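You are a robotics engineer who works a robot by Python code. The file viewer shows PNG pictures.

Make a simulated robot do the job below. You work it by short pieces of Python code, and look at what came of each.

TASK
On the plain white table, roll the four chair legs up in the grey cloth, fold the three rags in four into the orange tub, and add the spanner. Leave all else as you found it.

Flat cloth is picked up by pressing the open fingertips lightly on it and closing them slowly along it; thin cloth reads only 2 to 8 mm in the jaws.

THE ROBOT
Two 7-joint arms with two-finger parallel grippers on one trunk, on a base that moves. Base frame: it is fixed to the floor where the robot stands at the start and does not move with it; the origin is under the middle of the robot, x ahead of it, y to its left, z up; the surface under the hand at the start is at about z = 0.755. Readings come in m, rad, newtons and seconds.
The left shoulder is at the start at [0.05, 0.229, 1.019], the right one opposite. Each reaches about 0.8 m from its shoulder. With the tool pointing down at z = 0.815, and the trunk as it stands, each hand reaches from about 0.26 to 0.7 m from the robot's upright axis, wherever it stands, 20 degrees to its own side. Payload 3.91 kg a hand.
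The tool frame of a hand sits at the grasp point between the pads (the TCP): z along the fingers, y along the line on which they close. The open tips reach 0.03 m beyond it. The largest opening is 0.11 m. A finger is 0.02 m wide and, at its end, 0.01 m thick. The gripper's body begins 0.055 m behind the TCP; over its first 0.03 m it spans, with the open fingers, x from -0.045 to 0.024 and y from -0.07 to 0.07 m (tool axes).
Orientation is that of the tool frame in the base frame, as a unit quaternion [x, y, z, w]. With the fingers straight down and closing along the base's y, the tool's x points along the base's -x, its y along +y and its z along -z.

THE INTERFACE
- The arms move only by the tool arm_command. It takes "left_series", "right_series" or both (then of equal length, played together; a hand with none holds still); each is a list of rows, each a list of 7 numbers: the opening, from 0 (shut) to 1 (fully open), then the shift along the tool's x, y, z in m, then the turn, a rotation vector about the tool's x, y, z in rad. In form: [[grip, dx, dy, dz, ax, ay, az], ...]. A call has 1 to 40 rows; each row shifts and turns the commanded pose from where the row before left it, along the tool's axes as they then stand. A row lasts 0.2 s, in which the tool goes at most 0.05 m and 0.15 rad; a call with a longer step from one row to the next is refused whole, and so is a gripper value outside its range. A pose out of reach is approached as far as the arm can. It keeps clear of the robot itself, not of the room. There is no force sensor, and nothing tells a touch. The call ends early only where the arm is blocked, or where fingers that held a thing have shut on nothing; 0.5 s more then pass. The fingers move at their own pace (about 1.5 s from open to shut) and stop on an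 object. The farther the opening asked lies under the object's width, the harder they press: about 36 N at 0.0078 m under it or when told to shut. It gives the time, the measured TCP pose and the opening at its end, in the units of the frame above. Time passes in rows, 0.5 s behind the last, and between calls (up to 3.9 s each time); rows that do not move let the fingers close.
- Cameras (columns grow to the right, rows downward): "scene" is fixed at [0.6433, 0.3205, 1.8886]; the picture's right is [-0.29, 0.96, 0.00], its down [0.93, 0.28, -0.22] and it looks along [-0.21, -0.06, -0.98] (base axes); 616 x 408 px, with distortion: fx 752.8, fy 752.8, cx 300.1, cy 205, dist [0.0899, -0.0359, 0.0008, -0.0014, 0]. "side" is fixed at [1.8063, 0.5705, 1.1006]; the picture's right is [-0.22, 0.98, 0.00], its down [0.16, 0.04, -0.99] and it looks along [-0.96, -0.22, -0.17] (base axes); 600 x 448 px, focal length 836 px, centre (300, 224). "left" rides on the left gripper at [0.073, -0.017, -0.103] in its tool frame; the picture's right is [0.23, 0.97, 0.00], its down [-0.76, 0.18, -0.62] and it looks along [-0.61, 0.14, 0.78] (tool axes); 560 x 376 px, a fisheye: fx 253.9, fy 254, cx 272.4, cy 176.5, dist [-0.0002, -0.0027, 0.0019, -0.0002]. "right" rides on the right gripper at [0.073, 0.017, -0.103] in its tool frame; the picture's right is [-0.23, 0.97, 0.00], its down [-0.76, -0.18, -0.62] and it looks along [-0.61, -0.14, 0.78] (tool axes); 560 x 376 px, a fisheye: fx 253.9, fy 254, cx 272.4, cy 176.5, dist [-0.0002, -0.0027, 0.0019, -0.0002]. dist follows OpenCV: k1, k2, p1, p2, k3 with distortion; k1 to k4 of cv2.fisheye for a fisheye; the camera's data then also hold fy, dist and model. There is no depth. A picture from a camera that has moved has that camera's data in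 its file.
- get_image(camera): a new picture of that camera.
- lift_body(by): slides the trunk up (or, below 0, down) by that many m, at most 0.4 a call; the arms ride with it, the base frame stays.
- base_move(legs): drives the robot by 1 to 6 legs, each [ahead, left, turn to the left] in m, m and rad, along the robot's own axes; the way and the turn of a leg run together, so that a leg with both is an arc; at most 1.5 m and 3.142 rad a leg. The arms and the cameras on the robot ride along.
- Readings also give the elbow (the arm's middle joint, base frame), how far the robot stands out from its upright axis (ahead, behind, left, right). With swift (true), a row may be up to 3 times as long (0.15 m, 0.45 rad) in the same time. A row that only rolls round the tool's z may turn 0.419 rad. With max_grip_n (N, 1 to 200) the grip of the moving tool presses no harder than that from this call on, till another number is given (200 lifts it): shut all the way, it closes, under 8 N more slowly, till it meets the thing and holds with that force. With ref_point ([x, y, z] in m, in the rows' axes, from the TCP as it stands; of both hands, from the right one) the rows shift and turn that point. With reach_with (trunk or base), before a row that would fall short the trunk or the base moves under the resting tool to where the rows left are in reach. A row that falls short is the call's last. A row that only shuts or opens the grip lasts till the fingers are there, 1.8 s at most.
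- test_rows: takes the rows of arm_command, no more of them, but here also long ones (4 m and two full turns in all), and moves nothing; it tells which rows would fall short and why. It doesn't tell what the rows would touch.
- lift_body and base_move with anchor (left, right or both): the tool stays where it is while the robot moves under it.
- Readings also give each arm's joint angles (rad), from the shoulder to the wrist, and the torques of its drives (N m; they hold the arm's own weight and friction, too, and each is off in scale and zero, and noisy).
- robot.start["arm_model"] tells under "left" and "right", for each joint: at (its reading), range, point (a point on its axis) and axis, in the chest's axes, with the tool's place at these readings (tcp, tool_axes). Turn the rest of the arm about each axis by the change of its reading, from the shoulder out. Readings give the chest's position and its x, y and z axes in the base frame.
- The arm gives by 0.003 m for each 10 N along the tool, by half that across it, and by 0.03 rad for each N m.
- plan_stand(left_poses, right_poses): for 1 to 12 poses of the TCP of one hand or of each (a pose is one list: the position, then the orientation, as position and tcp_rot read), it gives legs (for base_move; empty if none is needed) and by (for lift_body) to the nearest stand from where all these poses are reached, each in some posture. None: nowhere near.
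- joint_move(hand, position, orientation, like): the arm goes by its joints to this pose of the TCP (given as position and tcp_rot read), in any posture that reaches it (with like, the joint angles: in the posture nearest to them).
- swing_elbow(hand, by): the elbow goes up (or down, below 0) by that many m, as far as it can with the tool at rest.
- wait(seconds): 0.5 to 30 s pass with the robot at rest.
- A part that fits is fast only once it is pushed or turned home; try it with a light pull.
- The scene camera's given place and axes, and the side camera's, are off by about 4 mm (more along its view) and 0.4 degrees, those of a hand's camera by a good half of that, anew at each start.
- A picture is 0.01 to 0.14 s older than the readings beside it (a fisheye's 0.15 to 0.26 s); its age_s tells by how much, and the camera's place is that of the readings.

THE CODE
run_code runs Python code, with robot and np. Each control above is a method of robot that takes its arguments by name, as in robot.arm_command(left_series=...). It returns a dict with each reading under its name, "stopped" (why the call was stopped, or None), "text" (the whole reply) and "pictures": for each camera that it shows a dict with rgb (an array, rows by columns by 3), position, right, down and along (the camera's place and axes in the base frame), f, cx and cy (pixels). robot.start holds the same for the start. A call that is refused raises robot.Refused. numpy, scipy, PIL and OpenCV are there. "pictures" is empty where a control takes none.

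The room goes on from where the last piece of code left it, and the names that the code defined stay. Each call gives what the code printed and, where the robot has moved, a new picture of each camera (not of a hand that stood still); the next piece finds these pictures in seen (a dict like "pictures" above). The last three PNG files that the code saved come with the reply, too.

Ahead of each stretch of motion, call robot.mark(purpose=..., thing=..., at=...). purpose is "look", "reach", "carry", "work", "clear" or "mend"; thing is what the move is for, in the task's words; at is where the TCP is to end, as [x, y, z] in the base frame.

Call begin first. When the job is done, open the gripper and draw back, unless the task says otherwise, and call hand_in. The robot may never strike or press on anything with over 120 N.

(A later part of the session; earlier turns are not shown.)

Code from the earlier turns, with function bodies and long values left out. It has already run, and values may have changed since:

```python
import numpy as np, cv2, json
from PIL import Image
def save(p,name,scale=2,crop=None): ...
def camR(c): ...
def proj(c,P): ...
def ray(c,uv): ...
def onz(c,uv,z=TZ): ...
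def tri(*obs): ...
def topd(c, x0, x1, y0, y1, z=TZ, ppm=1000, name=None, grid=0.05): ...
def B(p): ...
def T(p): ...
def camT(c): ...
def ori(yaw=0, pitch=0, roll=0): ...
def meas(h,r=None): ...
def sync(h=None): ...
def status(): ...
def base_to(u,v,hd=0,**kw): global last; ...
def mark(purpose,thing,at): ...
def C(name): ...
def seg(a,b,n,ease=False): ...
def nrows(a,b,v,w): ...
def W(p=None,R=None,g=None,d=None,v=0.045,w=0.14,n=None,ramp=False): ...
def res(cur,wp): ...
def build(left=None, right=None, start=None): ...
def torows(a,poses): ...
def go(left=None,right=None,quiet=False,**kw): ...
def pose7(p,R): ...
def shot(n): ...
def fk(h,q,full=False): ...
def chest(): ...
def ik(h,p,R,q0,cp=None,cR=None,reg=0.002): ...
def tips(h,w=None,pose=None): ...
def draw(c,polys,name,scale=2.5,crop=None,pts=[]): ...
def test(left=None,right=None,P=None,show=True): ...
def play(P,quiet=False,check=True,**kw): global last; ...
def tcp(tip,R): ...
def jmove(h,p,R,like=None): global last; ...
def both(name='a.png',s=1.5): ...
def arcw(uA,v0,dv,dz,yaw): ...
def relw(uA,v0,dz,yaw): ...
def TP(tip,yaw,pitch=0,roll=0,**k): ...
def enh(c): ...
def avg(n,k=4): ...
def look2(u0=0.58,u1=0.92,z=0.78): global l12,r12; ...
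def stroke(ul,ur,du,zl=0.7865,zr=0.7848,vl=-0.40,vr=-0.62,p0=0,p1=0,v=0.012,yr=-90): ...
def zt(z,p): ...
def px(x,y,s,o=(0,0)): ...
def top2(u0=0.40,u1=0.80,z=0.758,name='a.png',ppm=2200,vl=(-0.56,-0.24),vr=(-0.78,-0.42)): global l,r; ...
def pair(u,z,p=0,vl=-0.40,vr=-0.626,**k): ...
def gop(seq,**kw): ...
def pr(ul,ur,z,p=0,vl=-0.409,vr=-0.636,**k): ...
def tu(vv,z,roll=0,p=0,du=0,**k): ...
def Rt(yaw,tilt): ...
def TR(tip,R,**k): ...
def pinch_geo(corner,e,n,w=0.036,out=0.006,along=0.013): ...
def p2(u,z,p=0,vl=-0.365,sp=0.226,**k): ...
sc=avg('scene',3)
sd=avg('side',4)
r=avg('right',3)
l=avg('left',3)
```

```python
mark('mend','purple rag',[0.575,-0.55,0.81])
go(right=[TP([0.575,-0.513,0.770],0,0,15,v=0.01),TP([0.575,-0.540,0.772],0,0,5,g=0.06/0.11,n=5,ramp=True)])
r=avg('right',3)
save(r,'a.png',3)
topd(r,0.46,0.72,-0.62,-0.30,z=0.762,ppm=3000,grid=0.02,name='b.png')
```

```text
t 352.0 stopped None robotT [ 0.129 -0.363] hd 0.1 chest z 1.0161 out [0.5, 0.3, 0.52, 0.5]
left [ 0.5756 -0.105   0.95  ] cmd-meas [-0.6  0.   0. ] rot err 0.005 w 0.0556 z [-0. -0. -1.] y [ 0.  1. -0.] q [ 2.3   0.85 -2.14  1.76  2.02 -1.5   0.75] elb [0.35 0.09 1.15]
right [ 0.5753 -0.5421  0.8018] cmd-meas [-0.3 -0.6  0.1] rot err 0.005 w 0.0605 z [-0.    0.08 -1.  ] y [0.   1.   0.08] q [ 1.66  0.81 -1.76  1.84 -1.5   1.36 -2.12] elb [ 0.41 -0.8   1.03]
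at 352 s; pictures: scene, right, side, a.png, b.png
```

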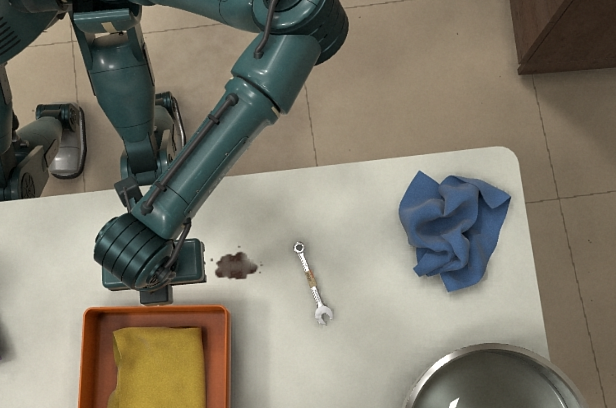

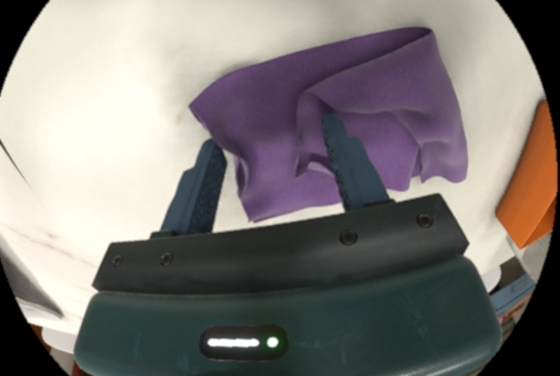

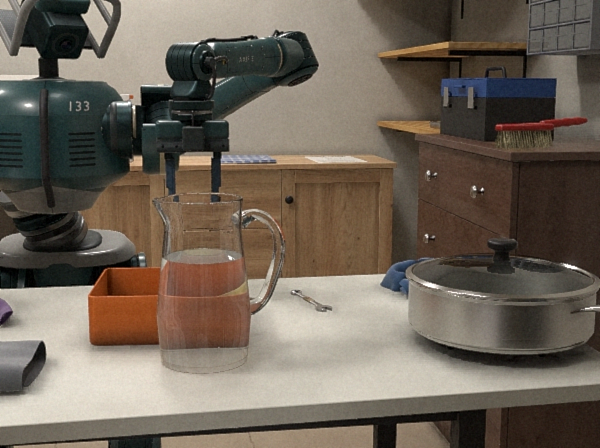

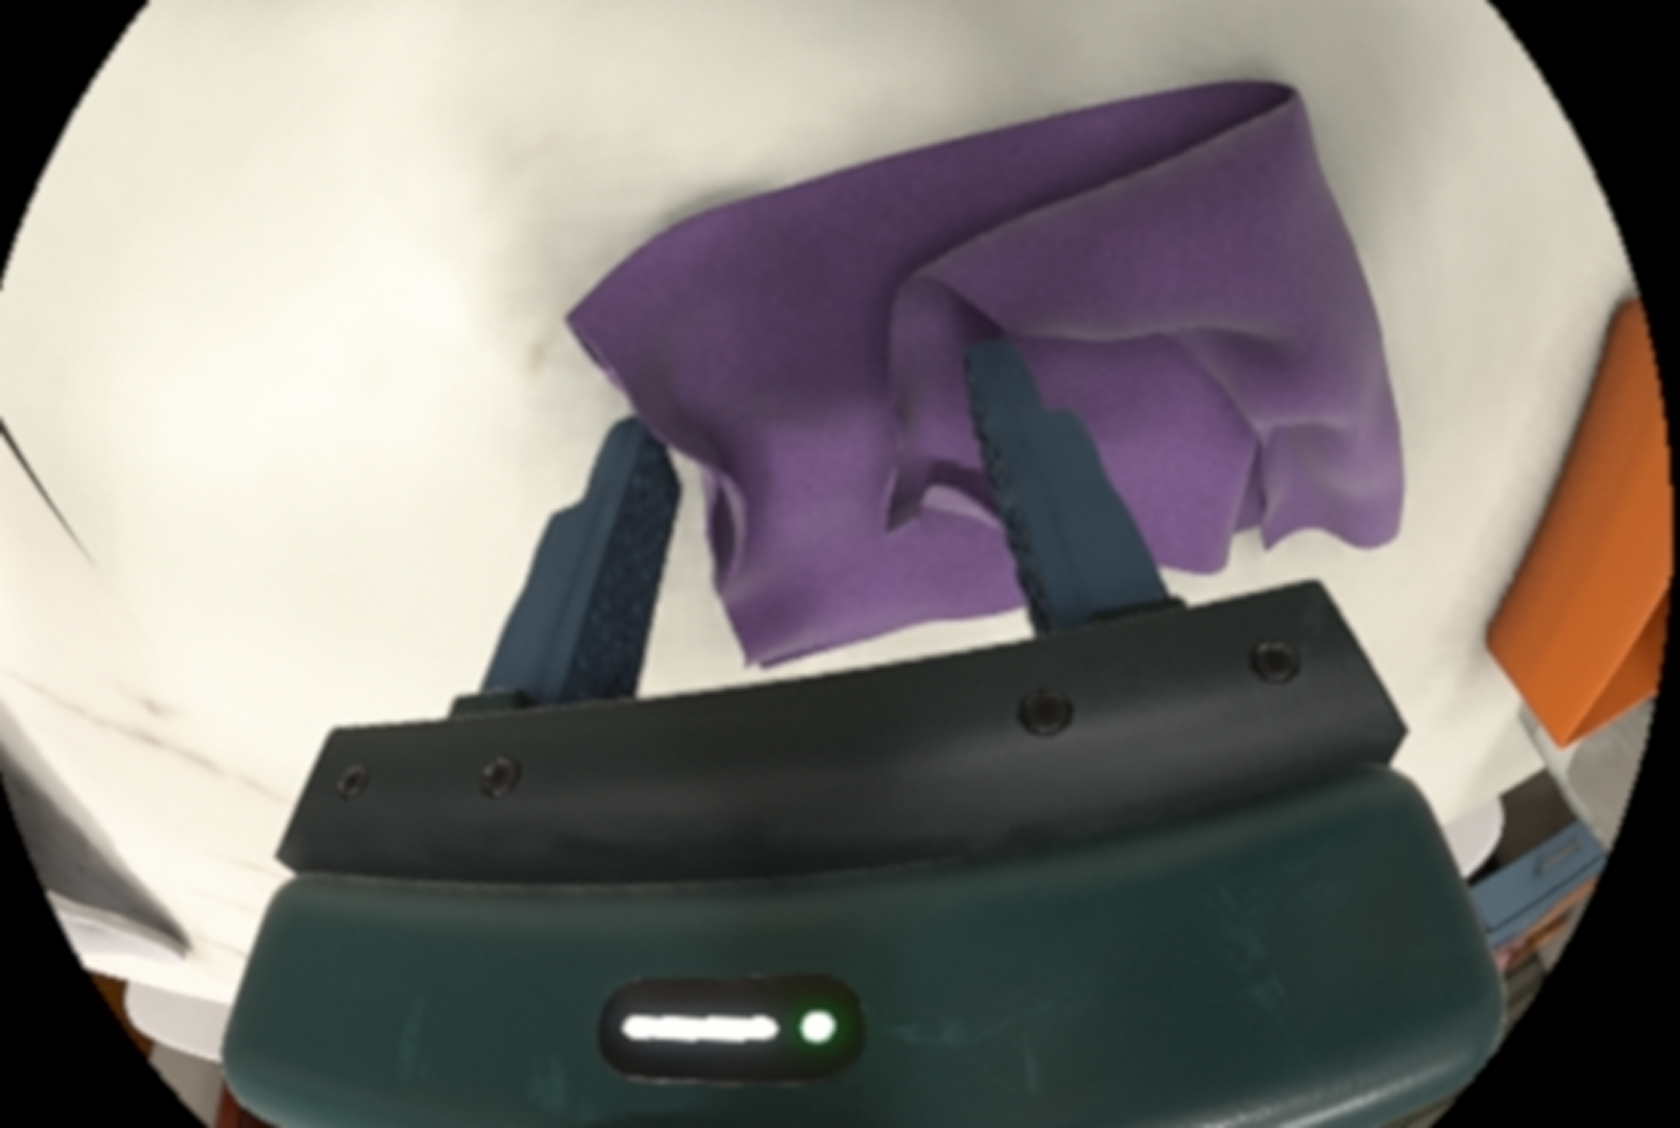

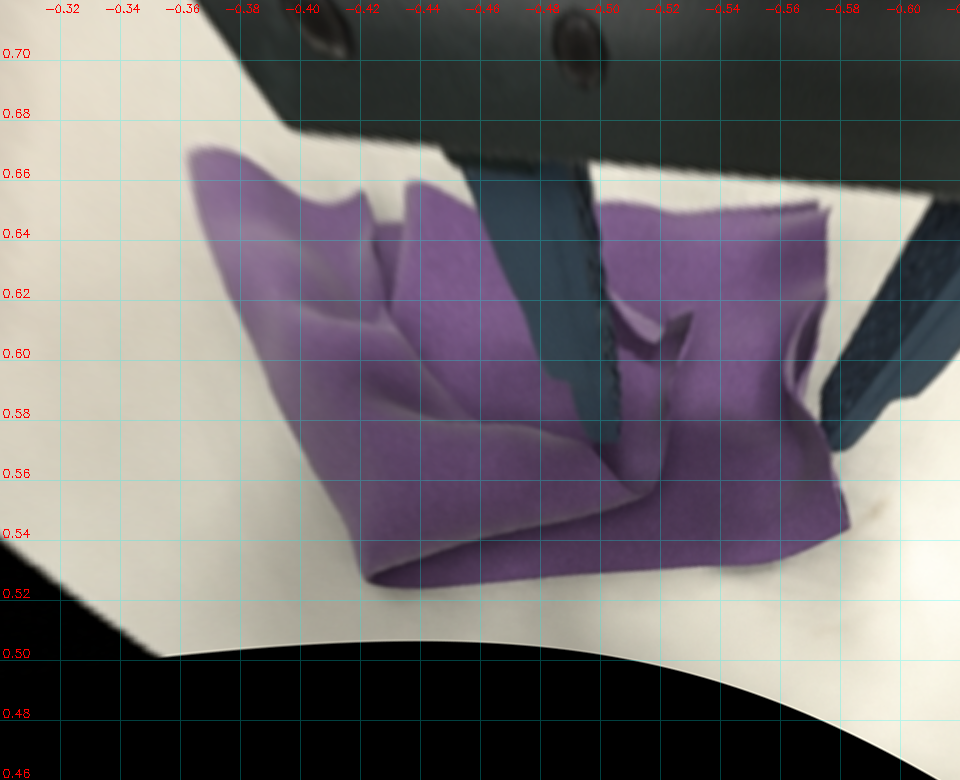

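```python
rA=r
mark('mend','purple rag',[0.553,-0.503,0.85])
go([TP([0.572,-0.16,0.915],-8,g=0.03/0.11),TP([0.56,-0.33,0.88],-45),TP([0.553,-0.50,0.822],-74)],
   [TP([0.575,-0.543,0.81],0,0,2,v=0.025),TP([0.56,-0.64,0.84],0,0,0,g=0.036/0.11),TP([0.545,-0.69,0.84],0,0,8)])
l=avg('left',3); r=avg('right',3)
save(l,'a.png',3); save(r,'b.png',3)
print(robot.start['arm_model']['left'])
```

```text
t 354.7 stopped None robotT [ 0.129 -0.363] hd 0.1 chest z 1.0167 out [0.48, 0.3, 0.3, 0.58]
left [ 0.553  -0.4998  0.8518] cmd-meas [-0.  -0.2  0.2] rot err 0.005 w 0.0297 z [-0.  0. -1.] y [ 0.96  0.27 -0.  ] q [ 1.86 -0.22 -1.86  1.2   1.98 -1.36  0.03] elb [ 0.46 -0.22  1.1 ]
right [ 0.5453 -0.6935  0.8699] cmd-meas [-0.3 -0.7 -0.2] rot err 0.002 w 0.0364 z [ 0.    0.14 -0.99] y [-0.    0.99  0.14] q [ 1.81  1.25 -1.72  1.88 -1.37  1.54 -2.51] elb [ 0.29 -0.88  1.04]
{'at': [-0.71087, 1.39277, 1.15733, 2.1499, 1.69349, -2.00887, 0.45518], 'range': [[-1.15192, 2.96706], [-0.40143, 2.56563], [-2.56563, 2.56563], [0.03491, 2.51327], [-2.86234, 2.86234], [-2.00713, 2.00713], [-3.00197, 3.00197]], 'point': [[0.05, 0.1646, 0.0], [0.05, 0.229, 0.0], [0.0393, 0.3205, -0.0125], [0.032, 0.5373, -0.0332], [0.1177, 0.5169, 0.01], [0.283, 0.4347, 0.0969], [0.2832, 0.4351, 0.0419]], 'axis': [[0.0, -1.0, 0.0], [0.7578, 0.0, -0.6525], [0.1155, -0.9842, 0.1342], [0.4359, -0.0712, -0.8972], [-0.8103, 0.4029, -0.4256], [-0.4422, -0.8969, -0.0072], [-0.0046, -0.0057, 1.0]], 'slides': [False, False, False, False, False, False, False], 'tcp': [0.2838, 0.4358, -0.0931], 'tool_axes': [[-1.0, 0.0028, -0.0046], [0.0028, 1.0, 0.0057], [0.0046, 0.0057, -1.0]]}
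at 355 s; pictures: scene, right, left, side, a.png, b.png
```

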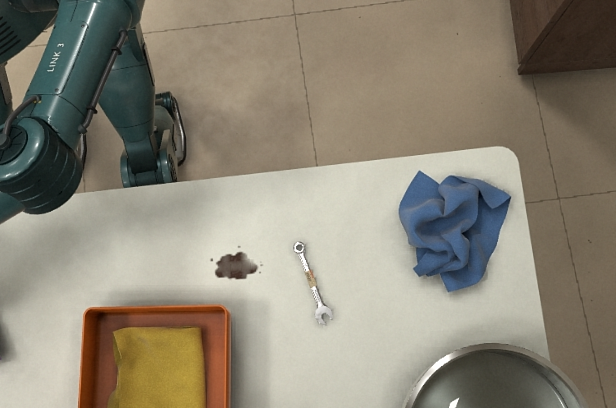

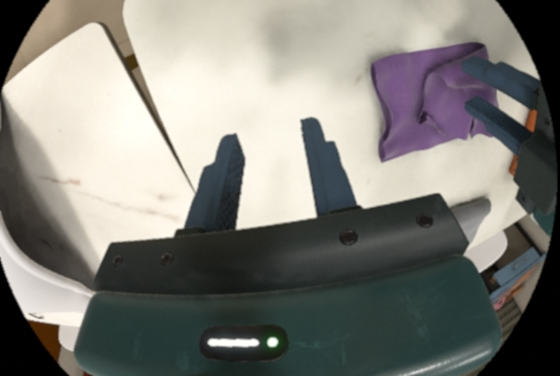

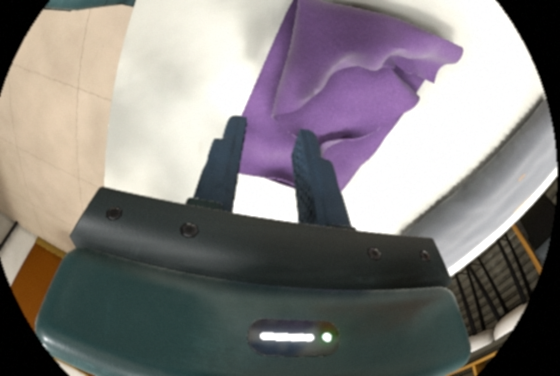

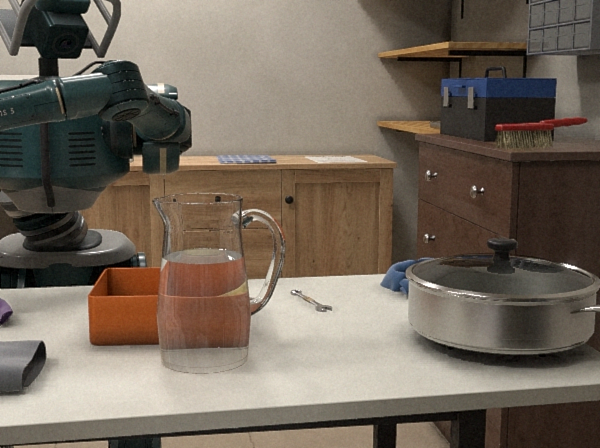

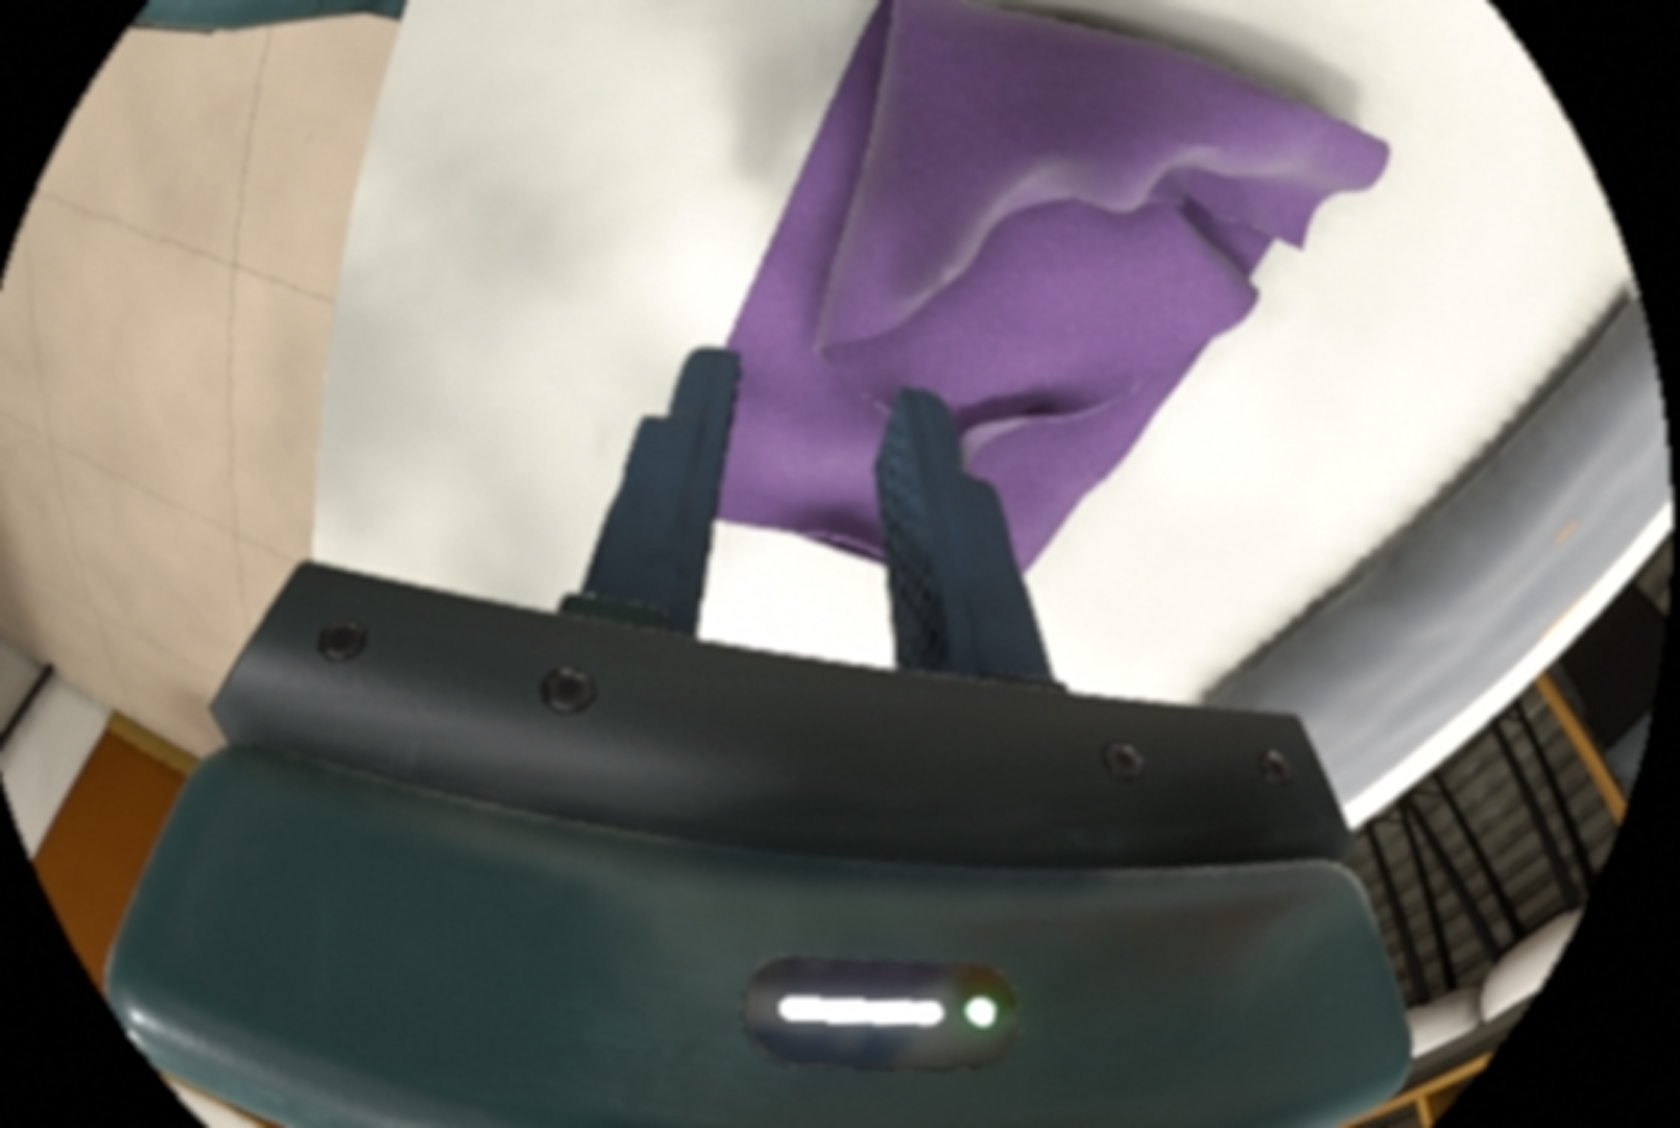

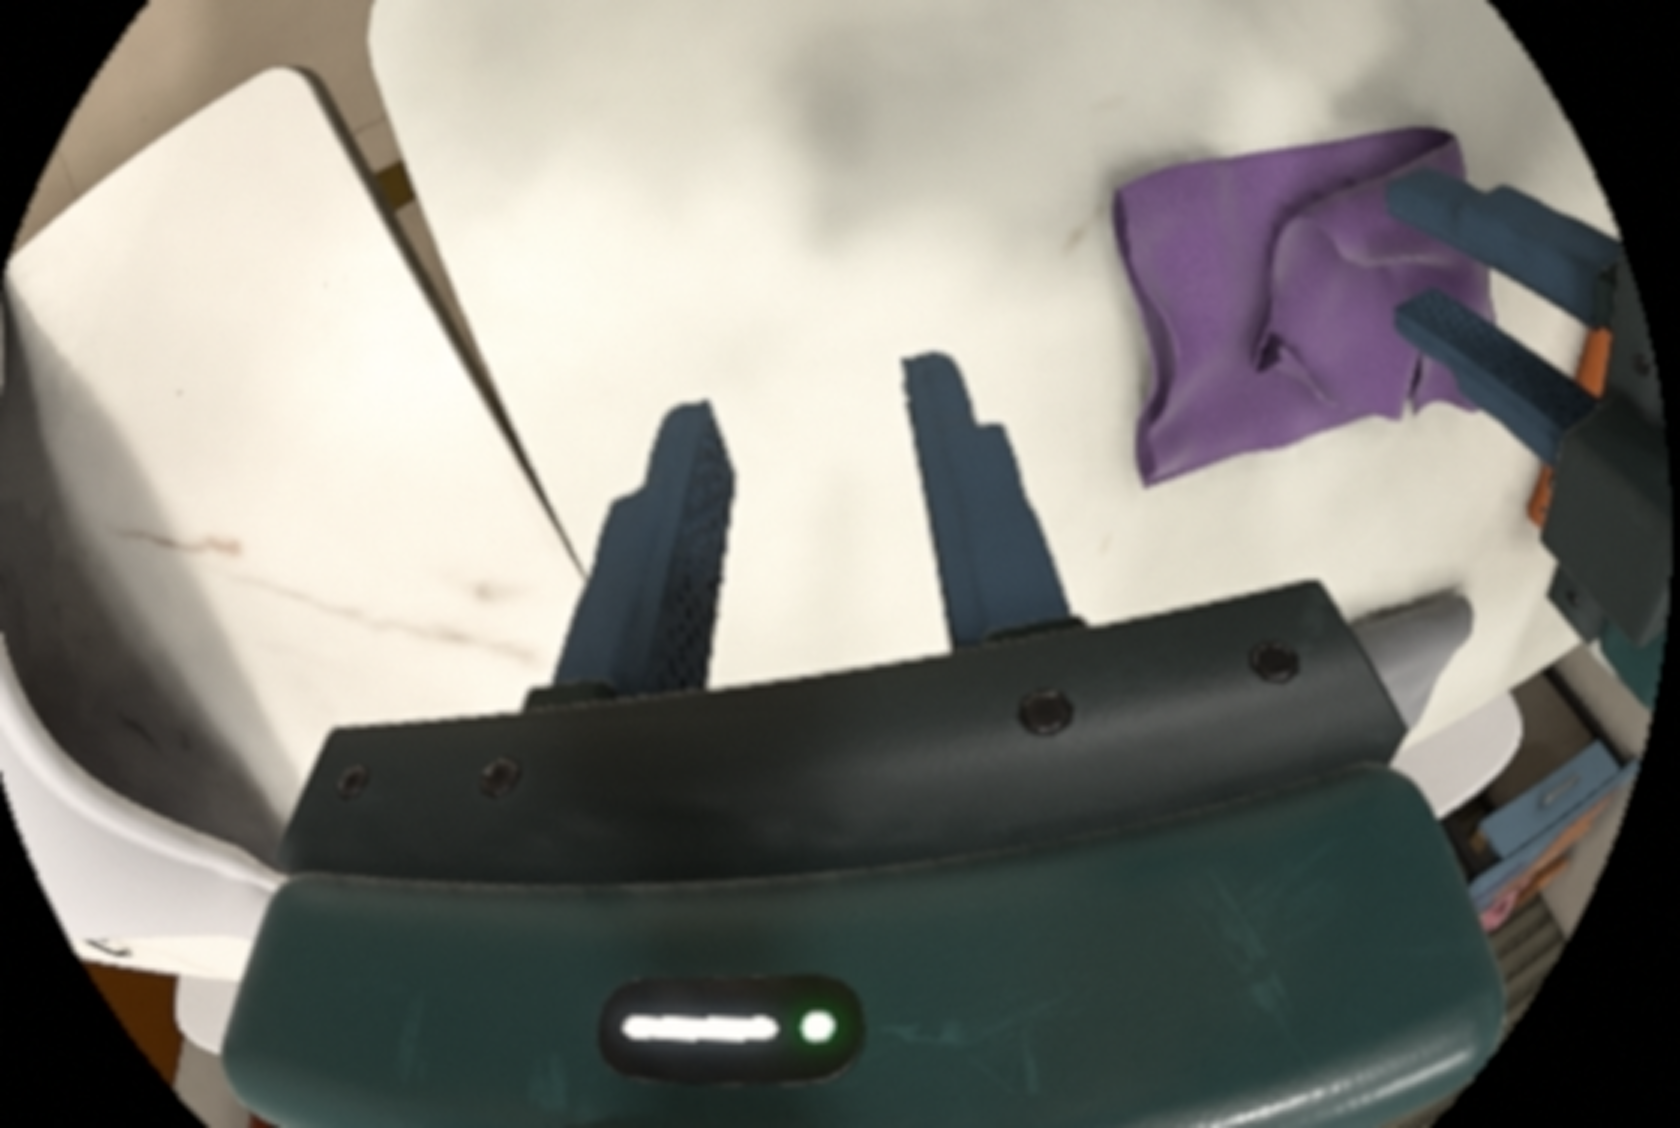

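```python
print('A',tri((l,(822/3,350/3)),(r,(1300/3,215/3))),tri((l,(822/3,350/3)),(rA,(915/3,275/3))),tri((r,(1300/3,215/3)),(rA,(915/3,275/3))))
print("A'",tri((r,(1118/3,190/3)),(rA,(567/3,320/3))))
print('O',tri((r,(1452/3,133/3)),(rA,(1297/3,92/3))))
print('C',tri((l,(1302/3,246/3)),(rA,(1267/3,549/3))))
print('Q2c',tri((r,(1262/3,370/3)),(rA,(890/3,531/3))))
print('far',tri((r,(1145/3,487/3)),(rA,(750/3,665/3))))
a=topd(l,0.50,0.69,-0.60,-0.34,z=0.768,ppm=3200,grid=0.02); b=topd(r,0.50,0.69,-0.60,-0.34,z=0.768,ppm=3200,grid=0.02)
Image.fromarray(np.hstack([a,b])).save('a.png')
test([TP([0.553,-0.50,0.765],-74),TP([0.56,-0.48,0.83],-40),TP([0.56,-0.41,0.86],20),TP([0.53,-0.345,0.84],90),TP([0.55,-0.345,0.95],90),TP([0.66,-0.345,0.90],90),TP([0.50,-0.345,0.77],90,15)])
```

```text
A (array([ 0.55676249, -0.50884171,  0.76583565]), [0.0030944885024669997, 0.0030945065434290295]) (array([ 0.55996714, -0.51296953,  0.75531764]), [0.0023408118473264047, 0.0023408192306004073]) (array([ 0.55113029, -0.51476399,  0.77223159]), [0.0001812891698663814, 0.0001836627963099018])
A' (array([ 0.54045943, -0.58158906,  0.76409225]), [0.0037460505076514464, 0.0037460021448993733])
O (array([ 0.52609895, -0.42478722,  0.7665093 ]), [0.00029011002098754547, 0.0002925053773808169])
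C (array([ 0.67745411, -0.40441383,  0.74224029]), [0.00048653478831803894, 0.0004869595769109525])
Q2c (array([ 0.60675057, -0.53004719,  0.7741012 ]), [7.675990743834235e-05, 8.199471026641495e-05])
far (array([ 0.65074229, -0.57445679,  0.76419005]), [0.001407314830210735, 0.0014074747667457979])
35 rows: every row is in reach
at 355 s; pictures: scene, side, a.png
```

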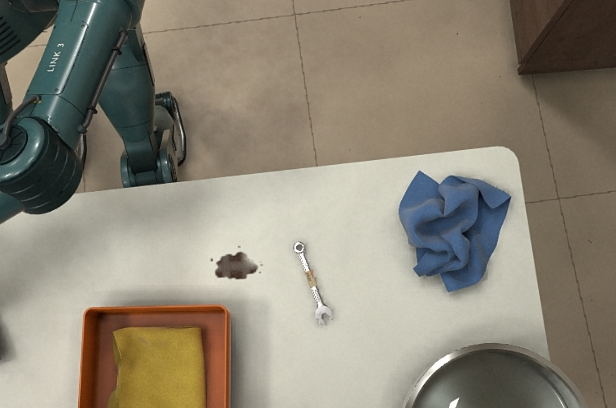

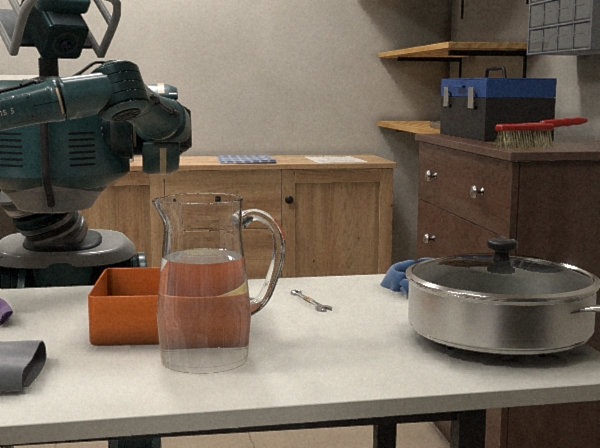

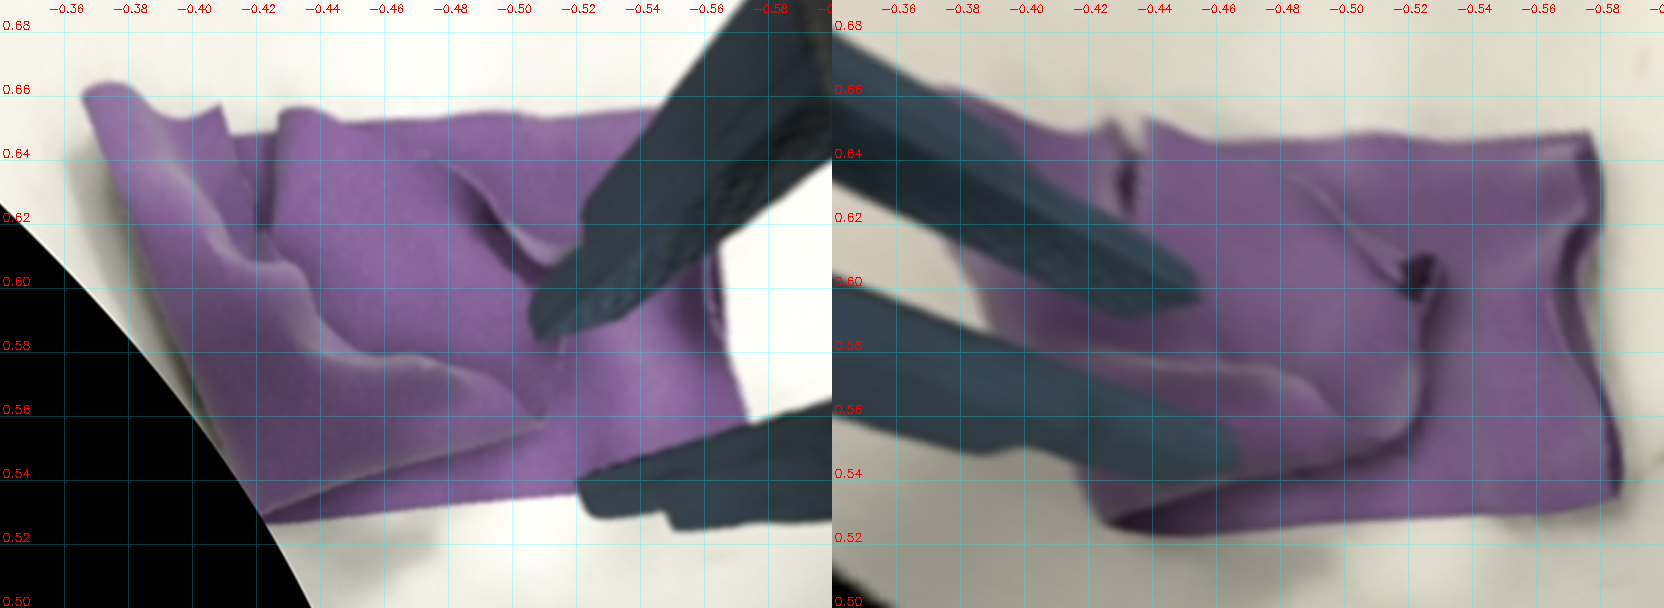

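```python
mark('mend','purple rag',[0.562,-0.492,0.792])
go([TP([0.559,-0.493,0.785],-76,g=0.027/0.11,v=0.025),TP([0.559,-0.493,0.7622],-76,v=0.01)],quiet=True)
l=shot('left'); save(l,'a.png',4,(140,0,440,230))
go([TP([0.563,-0.492,0.7620],-76,g=0,n=5,ramp=True),W(n=2)])
go([TP([0.563,-0.488,0.782],-72,v=0.015),TP([0.562,-0.478,0.805],-60,v=0.02)])
l=shot('left'); r=shot('right'); save(l,'b.png',4,(140,0,440,230)); save(r,'c.png',5,(330,0,560,200))
```

```text
t 359.1 stopped None robotT [ 0.129 -0.363] hd 0.1 chest z 1.0165 out [0.49, 0.3, 0.3, 0.58]
left [ 0.5629 -0.4923  0.7927] cmd-meas [ 0.1  0.3 -0.7] rot err 0.006 w 0.0022 z [-0.  0. -1.] y [ 0.97  0.24 -0.  ] q [ 1.76 -0.22 -1.94  1.18  1.91 -1.28 -0.01] elb [ 0.47 -0.22  1.07]
right [ 0.5453 -0.6934  0.87  ] cmd-meas [-0.3 -0.8 -0.3] rot err 0.002 w 0.0364 z [ 0.    0.14 -0.99] y [-0.    0.99  0.14] q [ 1.81  1.25 -1.72  1.88 -1.37  1.54 -2.51] elb [ 0.29 -0.88  1.04]
t 360.2 stopped None robotT [ 0.129 -0.363] hd 0.1 chest z 1.016 out [0.49, 0.3, 0.3, 0.58]
left [ 0.562  -0.4779  0.8356] cmd-meas [ 0.  -0.1 -0.6] rot err 0.005 w 0.0022 z [ 0. -0. -1.] y [0.86 0.5  0.  ] q [ 1.87 -0.16 -1.92  1.26  1.98 -1.3   0.27] elb [ 0.47 -0.2   1.1 ]
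right [ 0.5453 -0.6934  0.87  ] cmd-meas [-0.3 -0.8 -0.3] rot err 0.002 w 0.0364 z [ 0.    0.14 -0.99] y [-0.    0.99  0.14] q [ 1.81  1.25 -1.72  1.88 -1.36  1.54 -2.51] elb [ 0.29 -0.88  1.04]
at 360 s; pictures: scene, left, side, a.png, b.png, c.png
```

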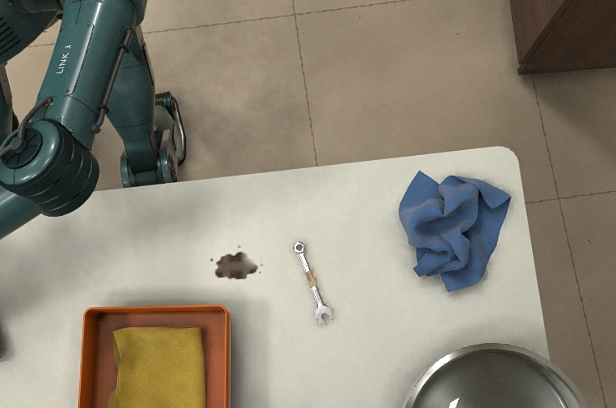

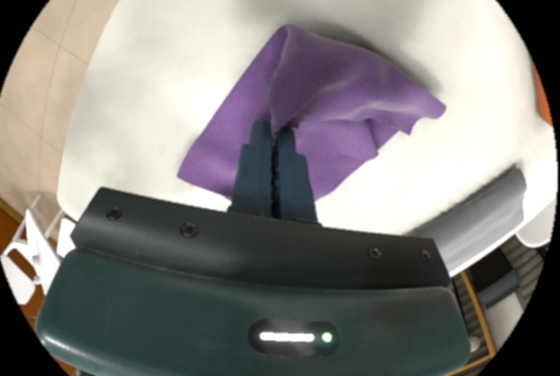

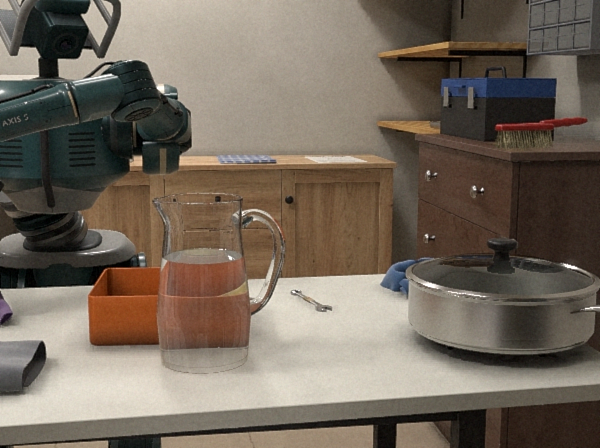

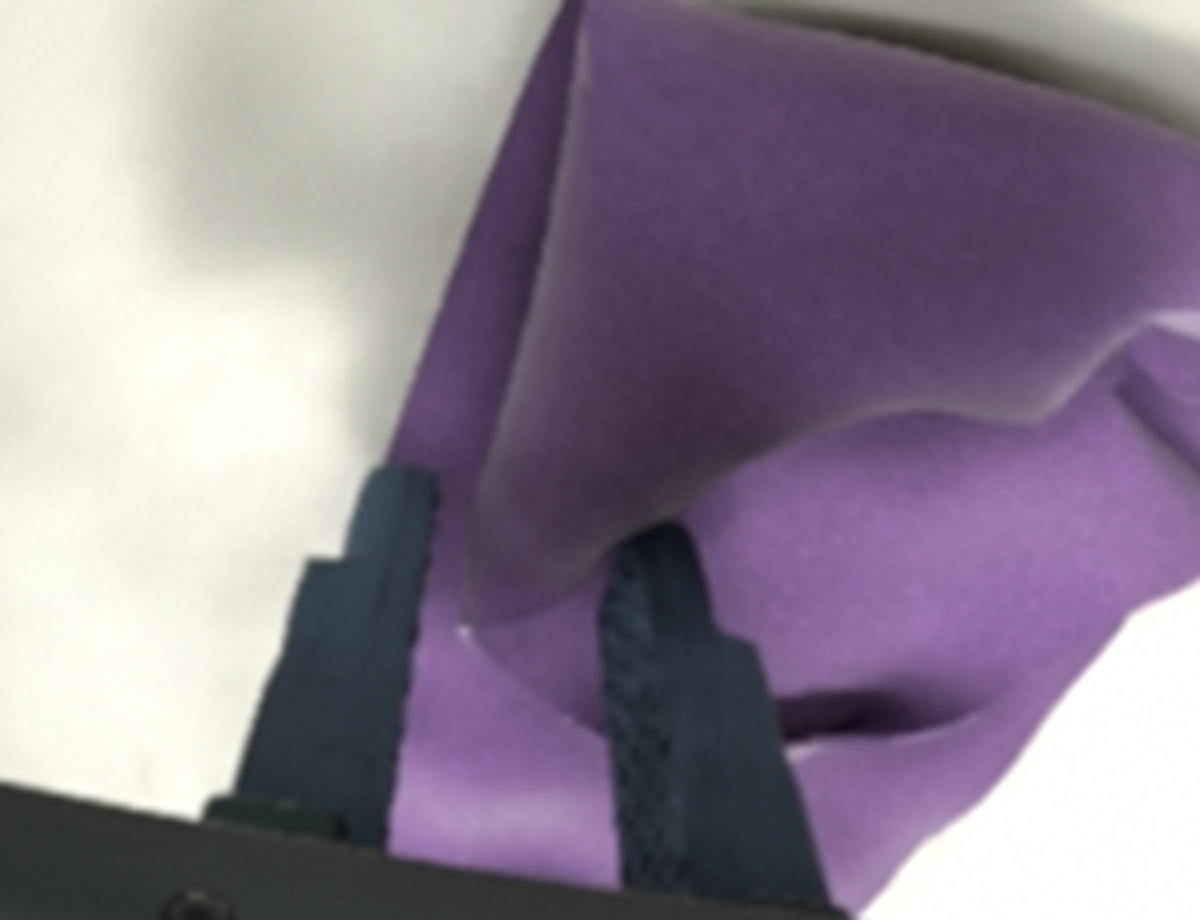

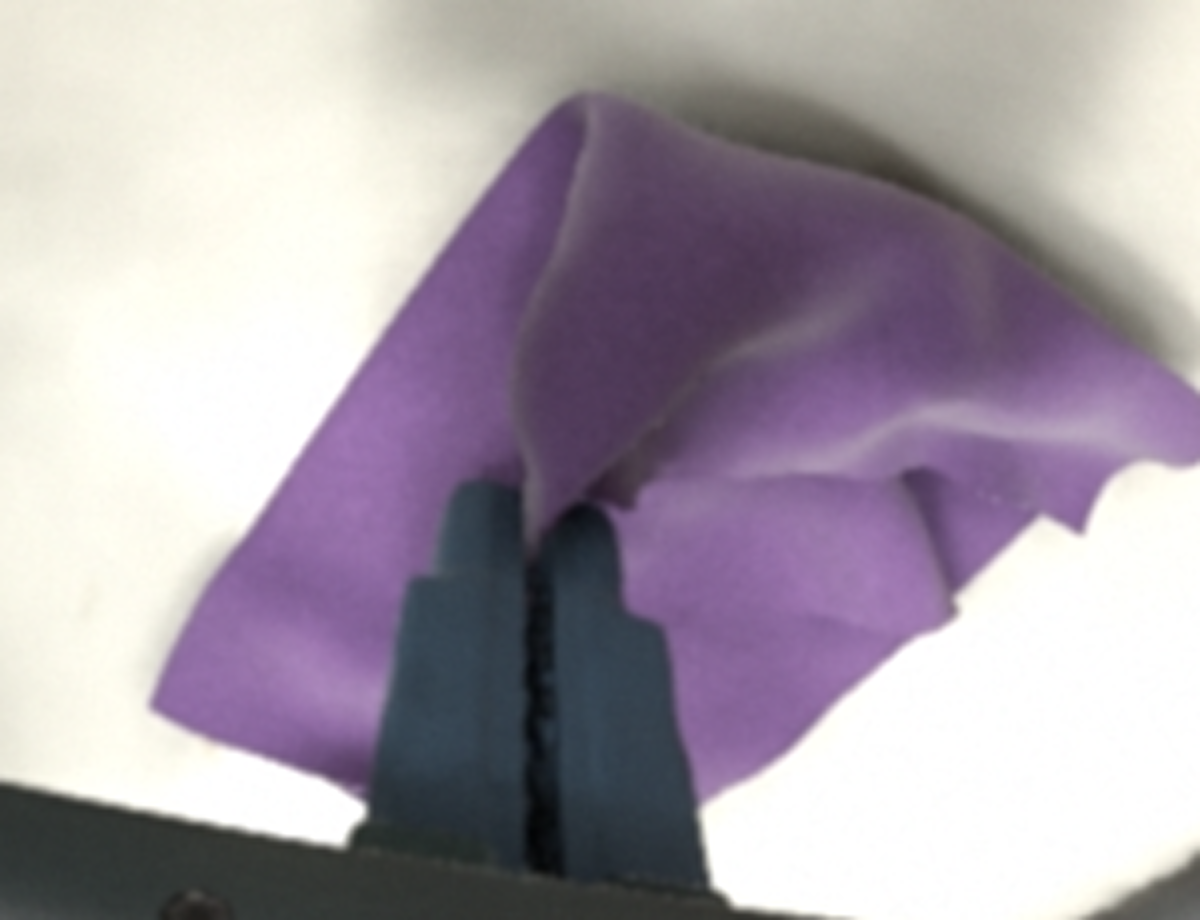

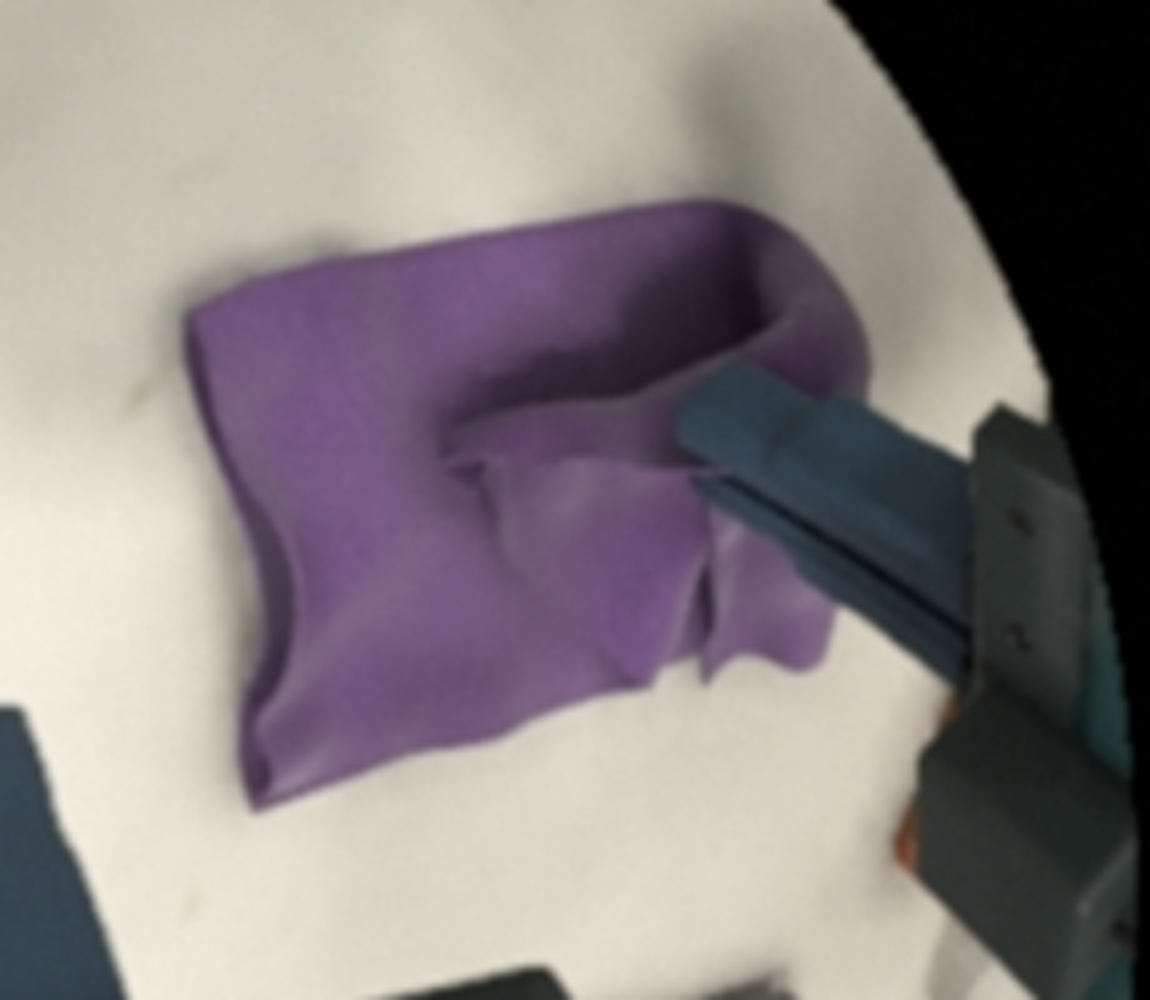

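```python
Lw=[TP([0.565,-0.445,0.835],-10),TP([0.555,-0.40,0.85],45,0,-5),TP([0.535,-0.365,0.838],85,0,-10)]
for yw in (90,-90):
    Rw=[TP([0.545,-0.67,0.84],yw*0.3),TP([0.54,-0.62,0.83],yw*0.7),TP([0.539,-0.568,0.81],yw)]
    print(yw); test(Lw+[W(),TP([0.55,-0.345,0.95],90),TP([0.66,-0.345,0.90],90),TP([0.50,-0.345,0.77],90,15)],Rw+[TP([0.539,-0.568,0.755],yw),TP([0.55,-0.57,0.95],yw),TP([0.66,-0.57,0.90],yw),TP([0.50,-0.57,0.77],yw,15)])
print(robot.start['arm_model']['right']['range'])
```

```text
90
35 rows: right hand would fall short: row 11, 12, 13, 14, 15, 16, 17, 18, 19, 20, 27, 28, 29, 30 (row 11: joint 7 at its end (1 is at the shoulder); short by 0.006 m and 0.087 rad; another posture of the arm reaches the last pose; with reach_with the robot looks for a place from which the rows are in reach)
-90
35 rows: every row is in reach
[[-1.15192, 2.96706], [-0.40143, 2.56563], [-2.56563, 2.56563], [0.03491, 2.51327], [-2.86234, 2.86234], [-2.00713, 2.00713], [-3.00197, 3.00197]]
at 360 s; pictures: scene, side
```

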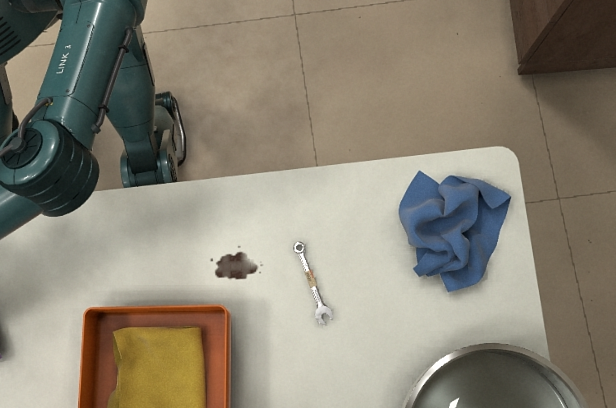

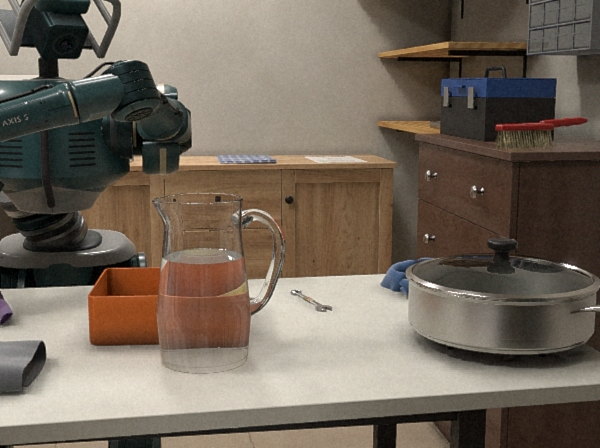

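```python
mark('mend','purple rag',[0.535,-0.355,0.865])
Lw=[TP([0.565,-0.445,0.835],-10,0,-5),TP([0.555,-0.40,0.85],45,0,-12),TP([0.535,-0.362,0.835],85,0,-18)]
Rw=[TP([0.545,-0.685,0.84],-25,0,5),TP([0.54,-0.64,0.83],-62,0,2),TR([0.54,-0.572,0.795],Rt(-90,-2))]
go(Lw,Rw)
l=avg('left',2); r=avg('right',3)
save(l,'a.png',3); save(r,'b.png',3)
topd(r,0.49,0.68,-0.62,-0.46,z=0.762,ppm=4500,grid=0.02,name='c.png')
print(Rt(-90,-2)[:,1])
```

```text
t 364.9 stopped None robotT [ 0.129 -0.363] hd 0.1 chest z 1.0162 out [0.46, 0.3, 0.36, 0.53]
left [ 0.5345 -0.3521  0.864 ] cmd-meas [ 0.5 -0.7 -0.5] rot err 0.002 w 0.0022 z [ 0.   -0.31 -0.95] y [-1.    0.08 -0.03] q [ 2.25  0.29 -2.27  1.88  2.32 -0.73  2.55] elb [ 0.42 -0.06  1.19]
right [ 0.5391 -0.5719  0.8249] cmd-meas [-0.2 -0.1  0.1] rot err 0.006 w 0.0364 z [ 0.03 -0.01 -1.  ] y [ 1.   -0.    0.03] q [ 1.78  0.92 -1.83  2.03 -1.53  1.42 -0.47] elb [ 0.38 -0.83  1.05]
[9.99390827e-01 2.21909341e-16 3.48994967e-02]
at 365 s; pictures: scene, right, left, side, a.png, b.png, c.png
```

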